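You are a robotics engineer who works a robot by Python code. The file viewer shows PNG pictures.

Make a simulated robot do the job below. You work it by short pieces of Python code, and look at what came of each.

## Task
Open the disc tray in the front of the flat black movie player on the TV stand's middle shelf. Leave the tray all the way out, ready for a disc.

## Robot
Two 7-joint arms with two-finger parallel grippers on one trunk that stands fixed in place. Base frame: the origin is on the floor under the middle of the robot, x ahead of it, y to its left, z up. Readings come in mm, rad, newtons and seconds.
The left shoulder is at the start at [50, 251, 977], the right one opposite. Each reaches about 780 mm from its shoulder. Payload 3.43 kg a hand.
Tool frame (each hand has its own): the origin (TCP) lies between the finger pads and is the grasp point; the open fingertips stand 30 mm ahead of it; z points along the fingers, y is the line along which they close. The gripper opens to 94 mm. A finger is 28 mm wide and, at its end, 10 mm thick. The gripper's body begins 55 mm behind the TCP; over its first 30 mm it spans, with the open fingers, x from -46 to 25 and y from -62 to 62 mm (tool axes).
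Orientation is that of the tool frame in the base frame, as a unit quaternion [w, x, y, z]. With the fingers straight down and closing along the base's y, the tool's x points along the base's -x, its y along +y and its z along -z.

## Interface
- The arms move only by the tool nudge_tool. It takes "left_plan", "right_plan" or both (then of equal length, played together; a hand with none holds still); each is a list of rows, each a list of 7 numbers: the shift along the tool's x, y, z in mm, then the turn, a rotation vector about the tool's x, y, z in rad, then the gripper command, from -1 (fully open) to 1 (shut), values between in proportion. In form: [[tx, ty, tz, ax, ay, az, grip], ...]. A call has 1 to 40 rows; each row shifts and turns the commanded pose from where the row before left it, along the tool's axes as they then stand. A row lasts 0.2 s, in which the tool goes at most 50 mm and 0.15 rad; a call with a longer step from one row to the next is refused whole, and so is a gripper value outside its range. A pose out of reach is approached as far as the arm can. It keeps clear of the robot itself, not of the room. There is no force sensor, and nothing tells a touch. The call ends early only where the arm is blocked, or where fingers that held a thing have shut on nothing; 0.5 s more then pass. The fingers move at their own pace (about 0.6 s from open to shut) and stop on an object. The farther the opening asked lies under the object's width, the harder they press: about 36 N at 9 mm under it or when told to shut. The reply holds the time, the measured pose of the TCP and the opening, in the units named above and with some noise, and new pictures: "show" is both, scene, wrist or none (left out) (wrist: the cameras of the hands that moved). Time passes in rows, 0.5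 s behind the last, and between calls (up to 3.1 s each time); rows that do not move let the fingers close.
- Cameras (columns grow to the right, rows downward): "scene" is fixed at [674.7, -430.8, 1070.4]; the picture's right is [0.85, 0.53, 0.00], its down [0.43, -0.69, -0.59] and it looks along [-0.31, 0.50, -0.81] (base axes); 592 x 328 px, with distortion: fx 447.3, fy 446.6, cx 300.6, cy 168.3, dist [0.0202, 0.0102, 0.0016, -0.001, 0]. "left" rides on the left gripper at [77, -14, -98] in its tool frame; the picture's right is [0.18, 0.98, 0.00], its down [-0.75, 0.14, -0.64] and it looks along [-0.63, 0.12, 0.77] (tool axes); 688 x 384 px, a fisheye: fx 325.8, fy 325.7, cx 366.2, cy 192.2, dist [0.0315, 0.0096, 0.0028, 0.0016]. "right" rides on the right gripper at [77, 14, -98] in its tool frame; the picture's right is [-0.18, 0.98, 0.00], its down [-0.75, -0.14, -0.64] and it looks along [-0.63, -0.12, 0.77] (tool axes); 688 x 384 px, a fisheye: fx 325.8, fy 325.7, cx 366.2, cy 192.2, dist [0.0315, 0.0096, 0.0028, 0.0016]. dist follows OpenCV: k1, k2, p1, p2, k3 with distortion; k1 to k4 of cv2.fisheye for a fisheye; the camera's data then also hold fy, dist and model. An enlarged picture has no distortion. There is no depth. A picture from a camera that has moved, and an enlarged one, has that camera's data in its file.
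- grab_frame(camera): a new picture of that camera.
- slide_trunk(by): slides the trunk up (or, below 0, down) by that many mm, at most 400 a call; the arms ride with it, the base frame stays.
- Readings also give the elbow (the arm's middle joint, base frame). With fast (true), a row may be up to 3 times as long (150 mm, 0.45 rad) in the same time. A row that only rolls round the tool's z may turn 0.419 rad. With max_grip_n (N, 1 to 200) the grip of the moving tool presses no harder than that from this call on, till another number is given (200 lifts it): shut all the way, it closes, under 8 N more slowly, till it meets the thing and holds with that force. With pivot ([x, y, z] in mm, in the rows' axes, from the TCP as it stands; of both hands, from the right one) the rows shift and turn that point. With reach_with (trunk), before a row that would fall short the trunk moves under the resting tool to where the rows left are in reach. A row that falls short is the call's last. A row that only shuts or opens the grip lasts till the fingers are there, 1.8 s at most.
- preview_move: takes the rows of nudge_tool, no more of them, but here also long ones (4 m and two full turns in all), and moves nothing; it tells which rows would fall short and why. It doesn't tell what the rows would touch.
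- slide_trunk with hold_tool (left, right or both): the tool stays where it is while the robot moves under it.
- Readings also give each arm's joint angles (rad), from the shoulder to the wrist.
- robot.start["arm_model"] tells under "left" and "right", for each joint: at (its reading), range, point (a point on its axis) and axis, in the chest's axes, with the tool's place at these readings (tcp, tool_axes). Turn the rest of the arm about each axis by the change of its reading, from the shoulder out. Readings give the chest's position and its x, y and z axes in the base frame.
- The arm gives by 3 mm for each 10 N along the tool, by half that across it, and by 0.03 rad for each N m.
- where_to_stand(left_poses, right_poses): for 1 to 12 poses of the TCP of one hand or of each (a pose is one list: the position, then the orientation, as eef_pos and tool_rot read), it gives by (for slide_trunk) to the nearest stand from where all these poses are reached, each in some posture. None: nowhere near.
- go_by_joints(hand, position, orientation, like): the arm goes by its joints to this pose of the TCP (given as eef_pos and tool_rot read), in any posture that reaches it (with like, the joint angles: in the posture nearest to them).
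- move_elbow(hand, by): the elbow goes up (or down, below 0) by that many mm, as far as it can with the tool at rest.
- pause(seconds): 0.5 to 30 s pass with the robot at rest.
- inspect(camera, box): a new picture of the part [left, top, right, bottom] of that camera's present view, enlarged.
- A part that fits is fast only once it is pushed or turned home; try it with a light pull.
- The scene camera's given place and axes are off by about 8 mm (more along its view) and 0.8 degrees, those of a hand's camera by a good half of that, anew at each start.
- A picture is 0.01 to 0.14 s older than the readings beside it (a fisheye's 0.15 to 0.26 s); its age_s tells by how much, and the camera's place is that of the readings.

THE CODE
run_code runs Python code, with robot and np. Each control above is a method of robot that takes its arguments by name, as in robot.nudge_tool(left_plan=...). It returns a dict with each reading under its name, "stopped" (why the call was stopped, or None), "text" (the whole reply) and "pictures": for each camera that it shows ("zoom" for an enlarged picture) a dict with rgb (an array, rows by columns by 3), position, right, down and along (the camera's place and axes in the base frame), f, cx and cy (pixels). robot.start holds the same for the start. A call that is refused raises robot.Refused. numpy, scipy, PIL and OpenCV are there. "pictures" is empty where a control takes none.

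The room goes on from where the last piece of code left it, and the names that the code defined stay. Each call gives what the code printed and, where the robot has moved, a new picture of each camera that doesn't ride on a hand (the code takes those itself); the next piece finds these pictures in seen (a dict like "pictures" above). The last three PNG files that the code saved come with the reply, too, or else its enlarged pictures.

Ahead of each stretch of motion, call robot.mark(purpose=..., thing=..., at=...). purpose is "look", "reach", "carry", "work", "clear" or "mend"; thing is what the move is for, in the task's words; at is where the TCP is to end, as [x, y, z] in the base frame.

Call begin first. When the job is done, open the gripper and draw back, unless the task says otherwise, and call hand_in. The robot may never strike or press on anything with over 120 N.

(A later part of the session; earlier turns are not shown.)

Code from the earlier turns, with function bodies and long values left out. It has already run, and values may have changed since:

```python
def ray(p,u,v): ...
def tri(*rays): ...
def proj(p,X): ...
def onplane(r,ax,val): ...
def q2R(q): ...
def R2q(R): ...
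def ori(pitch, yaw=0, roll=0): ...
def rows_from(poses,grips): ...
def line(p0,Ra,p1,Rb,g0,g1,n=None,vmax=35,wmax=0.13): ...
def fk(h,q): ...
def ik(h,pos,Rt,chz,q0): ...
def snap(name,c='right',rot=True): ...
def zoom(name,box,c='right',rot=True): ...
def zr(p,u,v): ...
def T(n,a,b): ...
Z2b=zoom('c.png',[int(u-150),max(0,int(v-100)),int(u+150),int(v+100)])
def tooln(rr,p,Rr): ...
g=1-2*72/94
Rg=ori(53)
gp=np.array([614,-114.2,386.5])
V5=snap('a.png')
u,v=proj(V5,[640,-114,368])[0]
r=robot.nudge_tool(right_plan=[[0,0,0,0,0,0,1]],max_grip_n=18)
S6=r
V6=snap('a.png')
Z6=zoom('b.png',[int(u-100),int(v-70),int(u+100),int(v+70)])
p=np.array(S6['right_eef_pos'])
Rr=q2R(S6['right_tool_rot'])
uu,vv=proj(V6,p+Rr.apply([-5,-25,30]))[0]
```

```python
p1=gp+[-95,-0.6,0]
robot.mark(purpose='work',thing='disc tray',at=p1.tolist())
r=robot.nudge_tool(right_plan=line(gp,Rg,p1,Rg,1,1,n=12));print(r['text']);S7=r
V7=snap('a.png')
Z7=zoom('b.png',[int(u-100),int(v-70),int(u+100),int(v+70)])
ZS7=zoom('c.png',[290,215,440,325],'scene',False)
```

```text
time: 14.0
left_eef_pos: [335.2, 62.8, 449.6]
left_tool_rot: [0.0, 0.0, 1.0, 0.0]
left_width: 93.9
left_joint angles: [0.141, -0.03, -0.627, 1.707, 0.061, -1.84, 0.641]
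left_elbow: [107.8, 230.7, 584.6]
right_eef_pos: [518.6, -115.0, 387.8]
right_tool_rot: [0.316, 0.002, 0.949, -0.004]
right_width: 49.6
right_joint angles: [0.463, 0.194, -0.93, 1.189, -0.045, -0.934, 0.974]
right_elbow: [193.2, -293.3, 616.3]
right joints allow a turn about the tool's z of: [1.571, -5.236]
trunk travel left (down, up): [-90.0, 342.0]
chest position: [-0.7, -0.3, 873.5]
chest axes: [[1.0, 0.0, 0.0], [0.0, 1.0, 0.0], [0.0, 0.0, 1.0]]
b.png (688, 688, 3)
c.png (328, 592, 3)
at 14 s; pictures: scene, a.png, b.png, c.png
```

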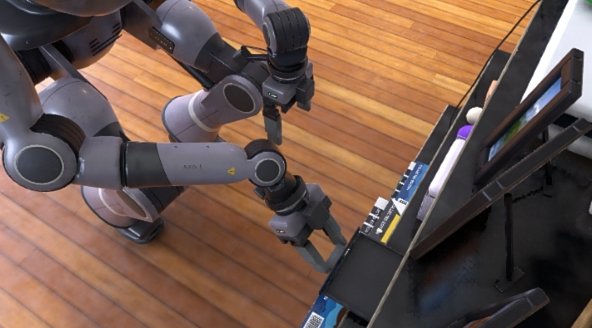

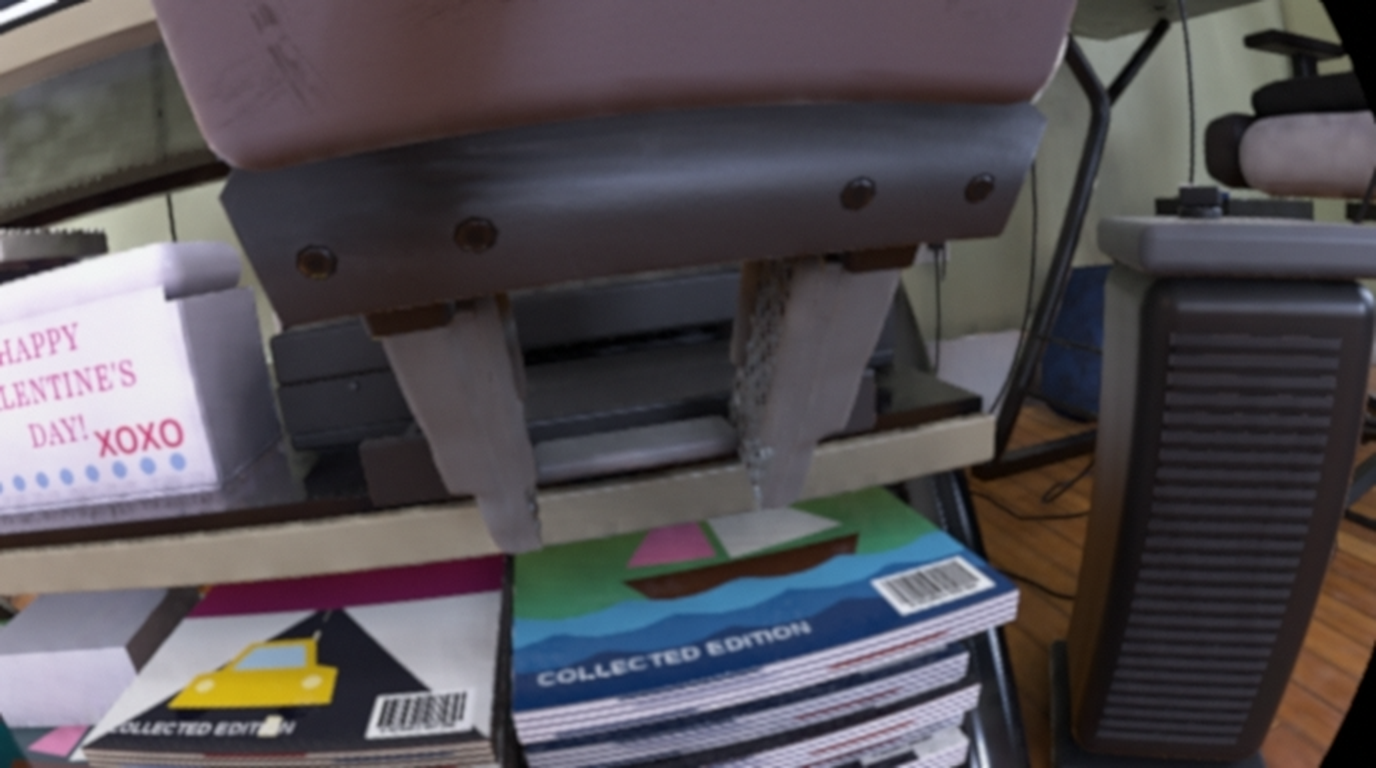

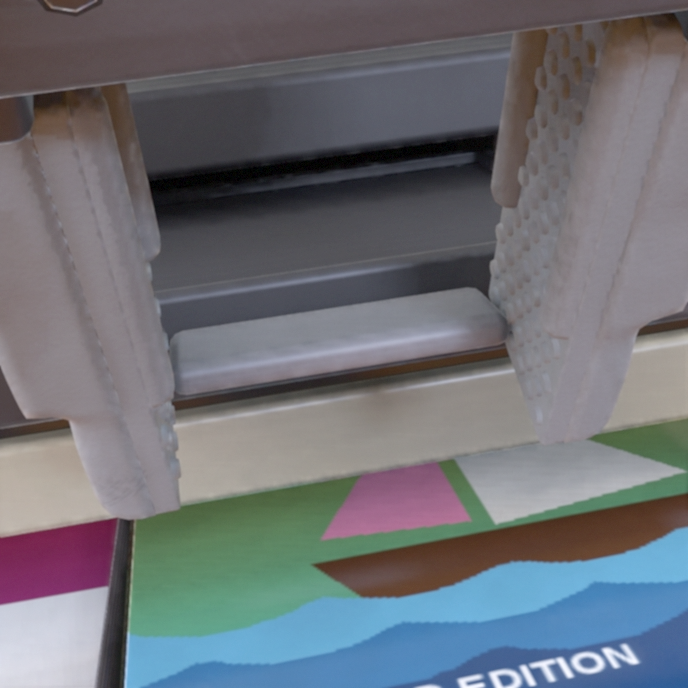

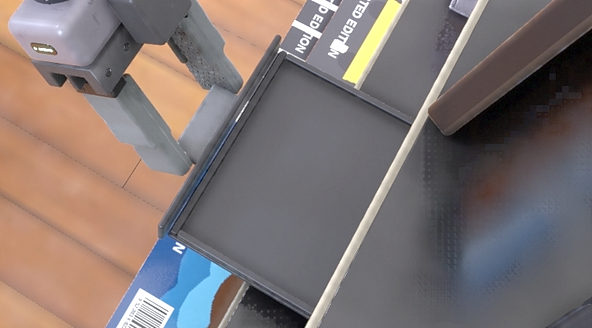

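```python
for uv in [(283,60),(184,233),(408,127),(311,310),(279,35),(160,236)]:
    print(uv,onplane(ray(ZS7,*uv),2,368))
for z in (358,361,364): print(z,onplane(zr(Z7,478,164),2,z),onplane(zr(Z7,300,190),2,z))
uu,vv=proj(V7,[660,-130,368])[0]
Z7a=zoom('a.png',[int(uu-60),int(vv-40),int(uu+60),int(vv+40)])
uu,vv=proj(V7,[650,-10,368])[0]
Z7b=zoom('b.png',[int(uu-50),int(vv-50),int(uu+50),int(vv+50)])
```

```text
(283, 60) [571.5 -67.  368. ]
(184, 233) [ 574.2 -187.7  368. ]
(408, 127) [651.1 -67.1 368. ]
(311, 310) [ 651.  -188.4  368. ]
(279, 35) [561.9 -53.5 368. ]
(160, 236) [ 564.1 -195.9  368. ]
358 [ 709.9 -182.2  358. ] [ 705.6 -126.1  358. ]
361 [ 694.2 -178.   361. ] [ 690.1 -124.8  361. ]
364 [ 678.4 -173.8  364. ] [ 674.5 -123.4  364. ]
a.png (688, 688, 3)
b.png (688, 688, 3)
at 14 s; pictures: a.png, b.png
```

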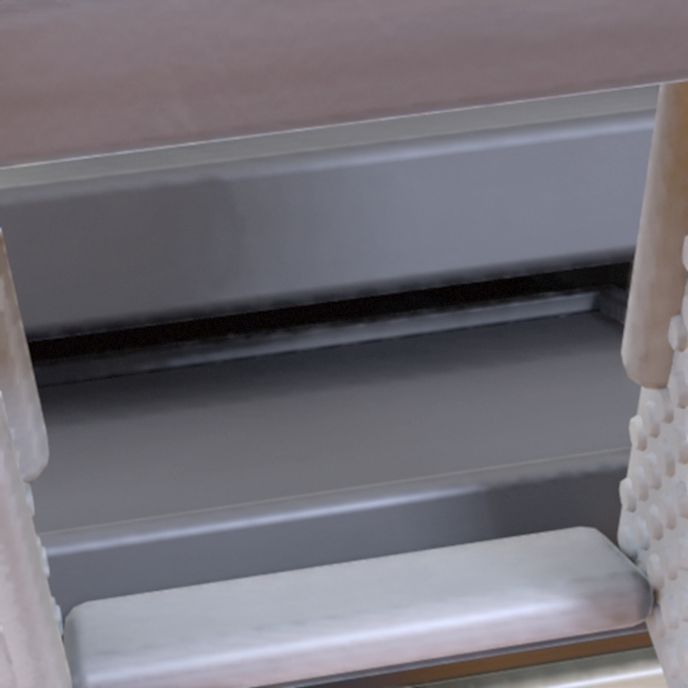

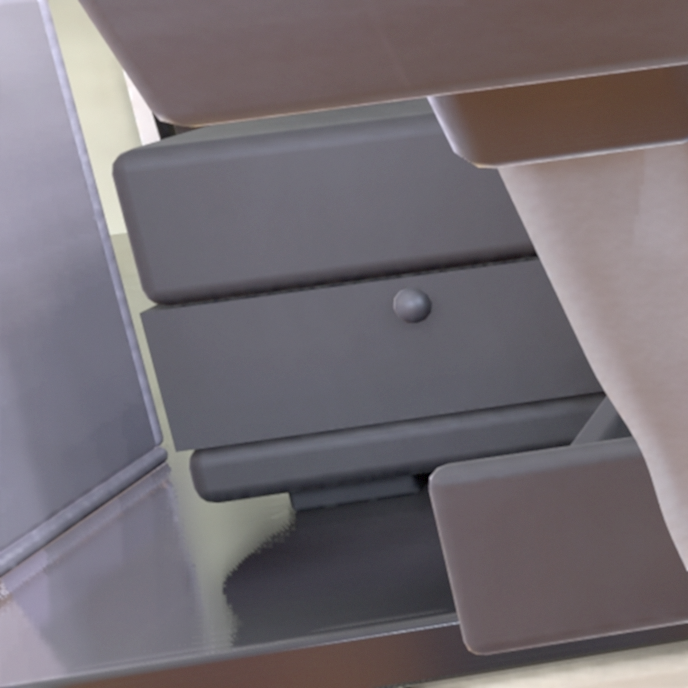

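```python
boxL=[int(uu-50),int(vv-50),int(uu+50),int(vv+50)]
p2=p1+[-27,0,0]
robot.mark(purpose='work',thing='disc tray',at=p2.tolist())
r=robot.nudge_tool(right_plan=line(p1,Rg,p2,Rg,1,1,n=6));print(r['text']);S8=r
Z8b=zoom('a.png',boxL)
Z8=zoom('b.png',[int(u-100),int(v-70),int(u+100),int(v+70)])
ZS8=zoom('c.png',[290,215,440,325],'scene',False)
LED=T('led',zr(Z7b,412,304),zr(Z2b,156,368))
LED=T('led',zr(Z7b,412,304),ray(V6,(1375-263)/2-.25,(767-463)/2-.25))
print('led pred',687-proj(Z7b,LED),687-proj(Z8b,LED))
```

```text
time: 15.7
left_eef_pos: [335.2, 62.8, 449.6]
left_tool_rot: [0.0, 0.0, 1.0, 0.0]
left_width: 93.9
left_joint angles: [0.141, -0.03, -0.627, 1.707, 0.061, -1.84, 0.641]
left_elbow: [107.8, 230.7, 584.6]
right_eef_pos: [491.0, -115.8, 386.1]
right_tool_rot: [0.316, 0.002, 0.949, -0.004]
right_width: 49.6
right_joint angles: [0.391, 0.234, -0.932, 1.309, -0.089, -0.983, 1.002]
right_elbow: [172.0, -302.3, 609.8]
right joints allow a turn about the tool's z of: [0.698, -5.236]
trunk travel left (down, up): [-90.0, 342.0]
chest position: [-0.7, -0.3, 873.5]
chest axes: [[1.0, 0.0, 0.0], [0.0, 1.0, 0.0], [0.0, 0.0, 1.0]]
a.png (688, 688, 3)
b.png (688, 688, 3)
c.png (328, 592, 3)
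led (array([668. , -11.3, 367.8]), [0.6, 0.6])
led (array([663.2, -12.1, 369. ]), [0.1, 0.1])
led pred [[410.81722552 303.40572568]] [[451.69862714 277.18022384]]
at 16 s; pictures: scene, a.png, b.png, c.png
```

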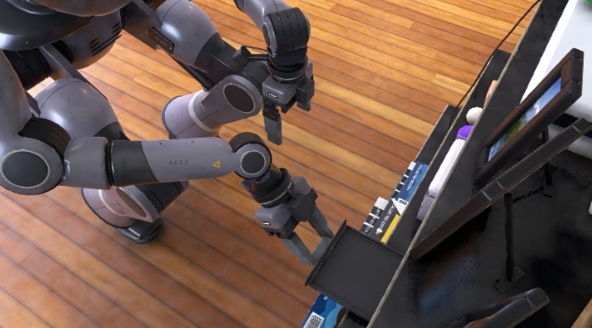

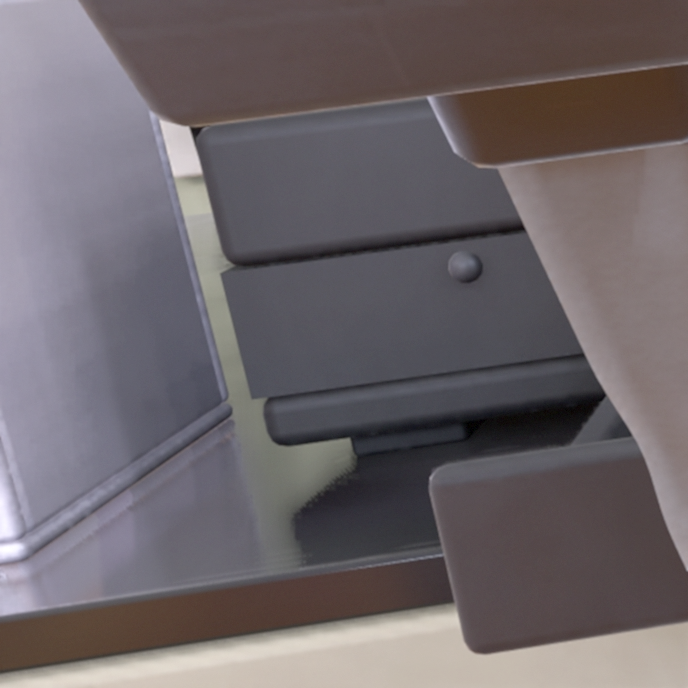

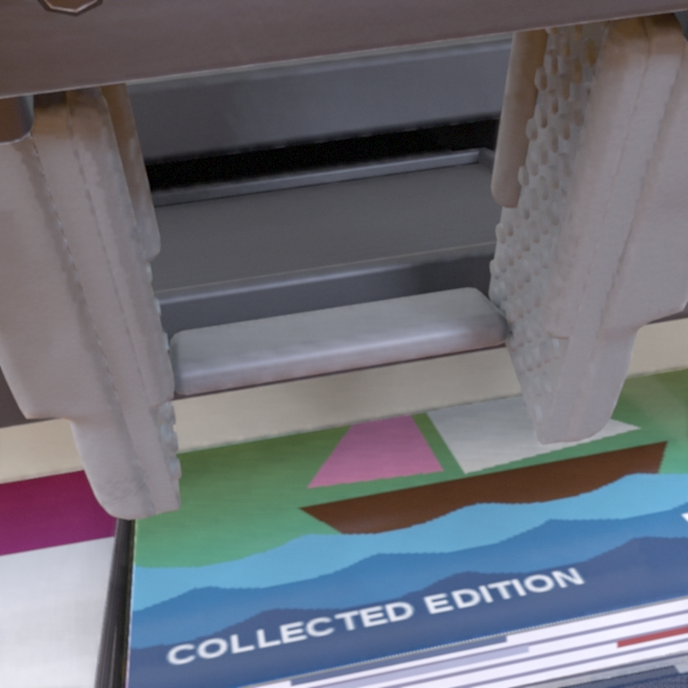

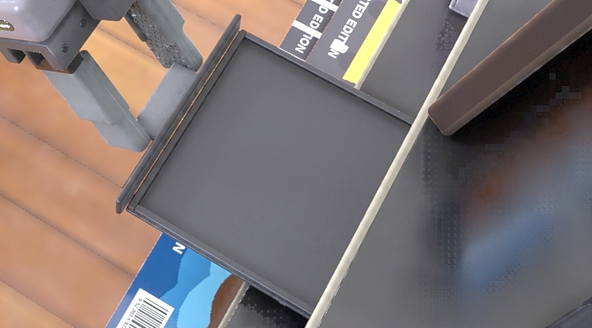

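```python
p3=p2+[-17,0,0]
robot.mark(purpose='work',thing='disc tray',at=p3.tolist())
r=robot.nudge_tool(right_plan=line(p2,Rg,p3,Rg,1,1,n=5));print(r['text']);S9=r
Z9b=zoom('a.png',boxL)
Z9=zoom('b.png',[int(u-100),int(v-70),int(u+100),int(v+70)])
ZS9=zoom('c.png',[290,215,440,325],'scene',False)
```

```text
time: 17.2
left_eef_pos: [335.4, 63.7, 449.2]
left_tool_rot: [0.0, 0.0, 1.0, 0.0]
left_width: 93.9
left_joint angles: [0.143, -0.03, -0.627, 1.709, 0.061, -1.841, 0.641]
left_elbow: [107.8, 230.7, 584.6]
right_eef_pos: [478.8, -114.5, 385.8]
right_tool_rot: [0.32, 0.003, 0.948, -0.005]
right_width: 49.6
right_joint angles: [0.368, 0.26, -0.955, 1.361, -0.106, -1.0, 1.035]
right_elbow: [167.0, -309.3, 607.1]
right joints allow a turn about the tool's z of: [0.524, -5.236]
trunk travel left (down, up): [-90.0, 342.0]
chest position: [-0.2, 0.9, 873.9]
chest axes: [[1.0, 0.0, -0.0005], [0.0, 1.0, 0.0], [0.0005, 0.0, 1.0]]
a.png (688, 688, 3)
b.png (688, 688, 3)
c.png (328, 592, 3)
at 17 s; pictures: scene, a.png, b.png, c.png
```

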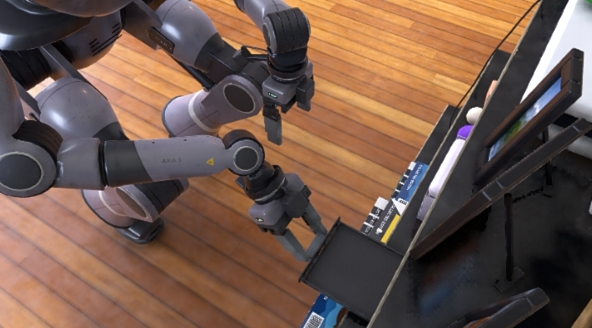

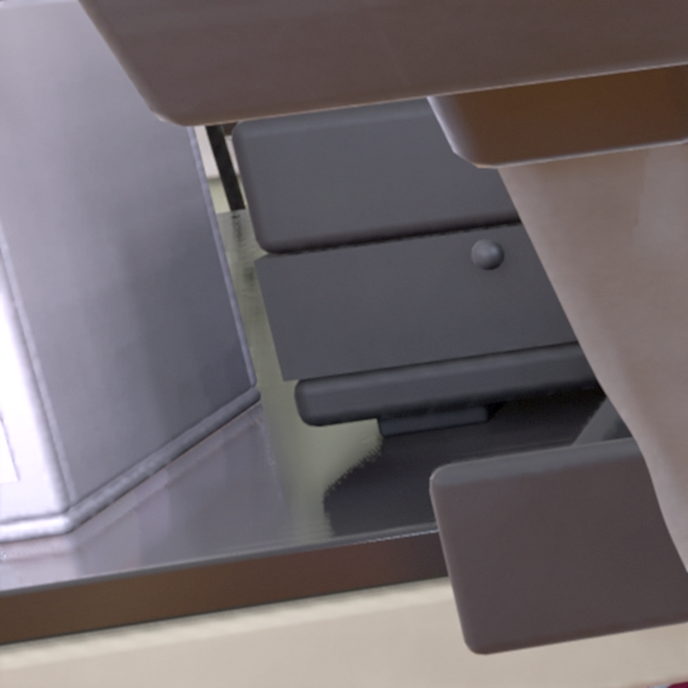

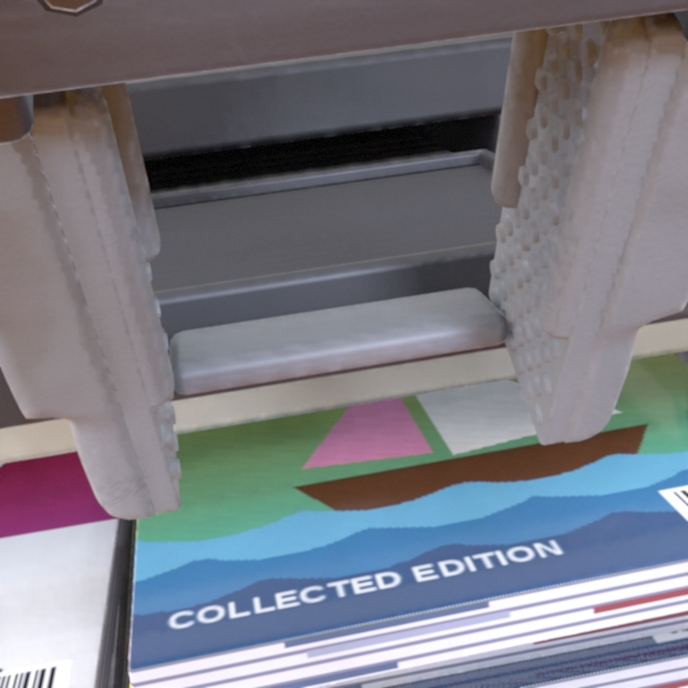

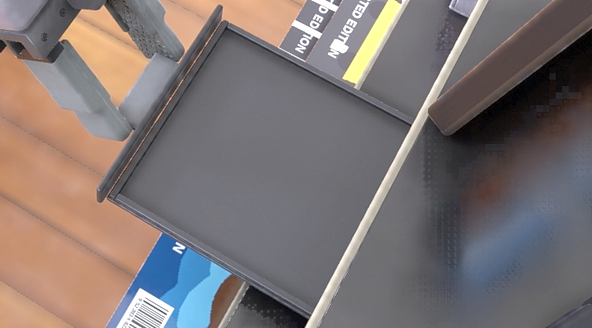

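```python
p4=np.array([435,-150,480.])
rows=[[0,0,0,0,0,0,-0.5]]+line(p3,Rg,p3+[-15,0,22],Rg,-0.5,-1,n=2)+line(p3+[-15,0,22],Rg,p4,Rg,-1,-1,n=4)
pv=robot.preview_move(right_plan=rows)['text'];print(pv)
assert 'every row' in pv
robot.mark(purpose='clear',thing='disc tray',at=p4.tolist())
r=robot.nudge_tool(right_plan=rows);print(r['text'])
r=robot.pause(seconds=1.0)
V10=snap('a.png')
uu,vv=proj(V10,[590,-115,368])[0]
Z10=zoom('b.png',[int(uu-170),max(0,int(vv-100)),int(uu+170),int(vv+100)])
ZS10=zoom('c.png',[290,215,440,325],'scene',False)
```

```text
every row is in reach
time: 19.3
left_eef_pos: [335.5, 63.5, 449.4]
left_tool_rot: [0.0, 0.0, 1.0, 0.0]
left_width: 93.9
left_joint angles: [0.141, -0.03, -0.627, 1.705, 0.061, -1.836, 0.641]
left_elbow: [110.2, 229.9, 583.9]
right_eef_pos: [433.4, -148.9, 480.4]
right_tool_rot: [0.317, 0.0, 0.948, -0.002]
right_width: 93.5
right_joint angles: [0.29, 0.483, -0.892, 1.888, 0.002, -1.299, 0.979]
right_elbow: [140.6, -378.3, 617.4]
right joints allow a turn about the tool's z of: [1.571, -5.236]
trunk travel left (down, up): [-90.0, 342.0]
chest position: [-0.3, 1.3, 875.1]
chest axes: [[1.0, 0.0, 0.0], [0.0, 1.0, 0.0], [0.0, 0.0, 1.0]]
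b.png (688, 688, 3)
c.png (328, 592, 3)
at 20 s; pictures: scene, a.png, b.png, c.png
```

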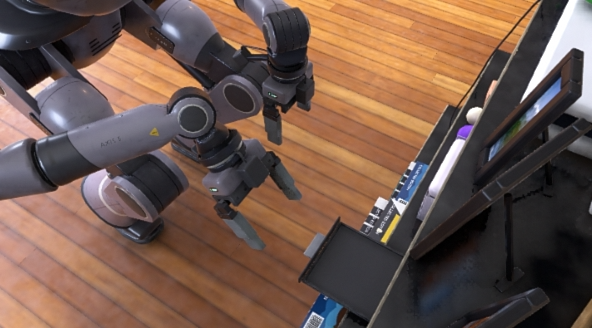

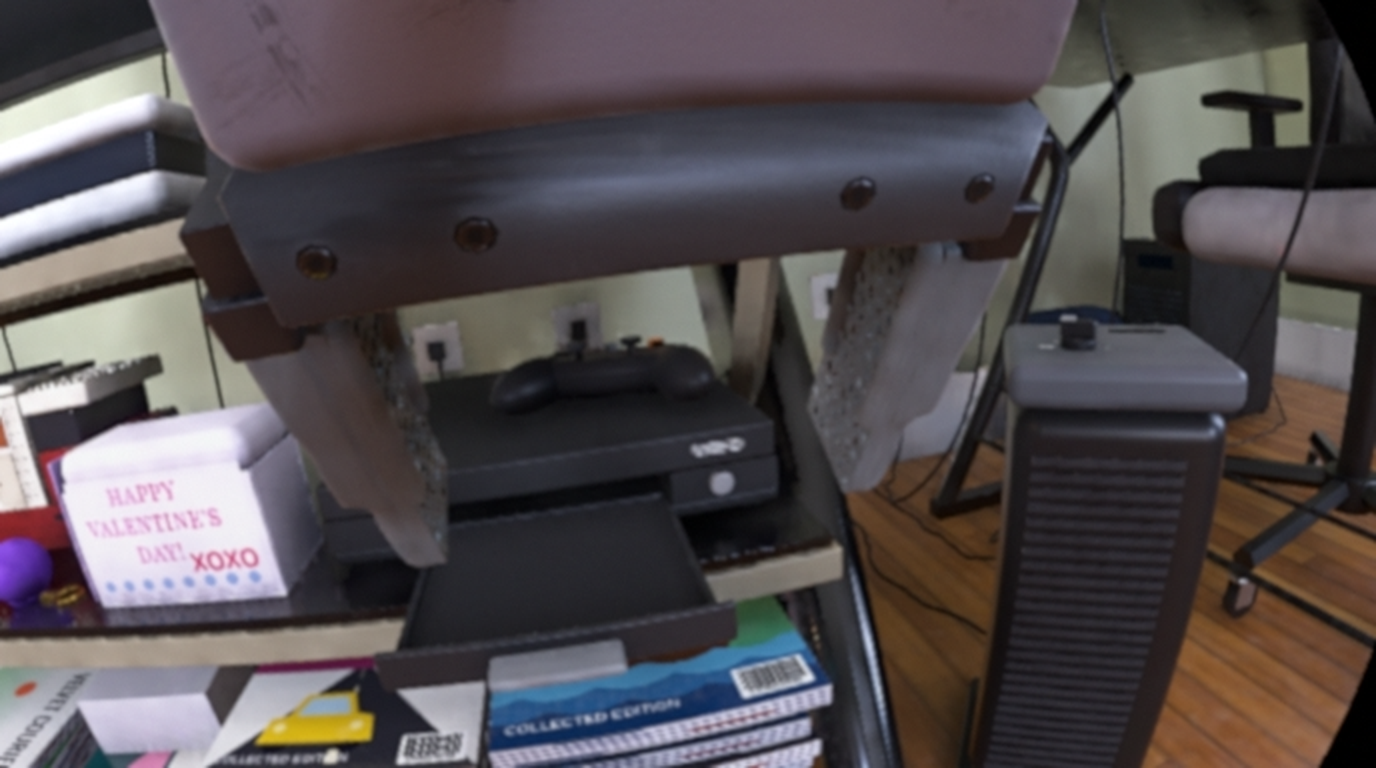

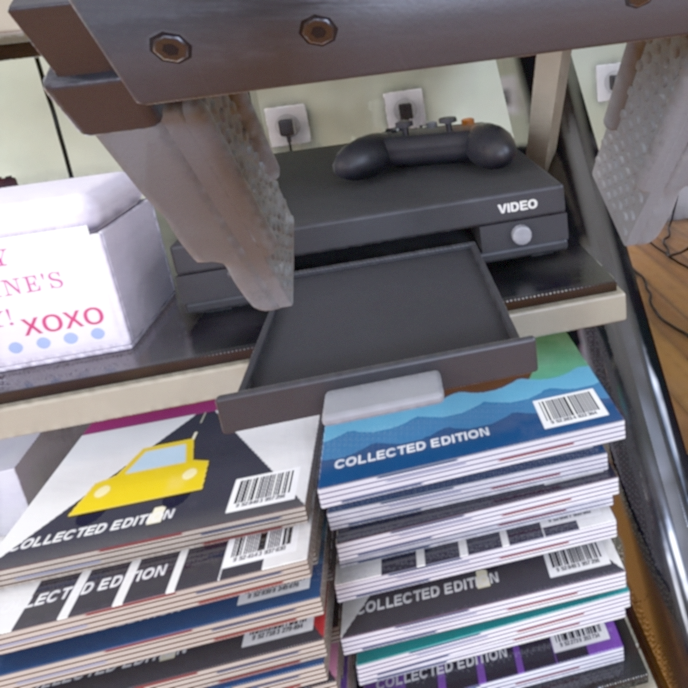

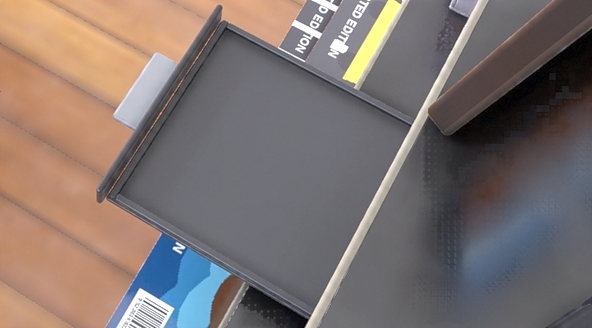

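Request:
hand_in()

```text
Handed in.
```

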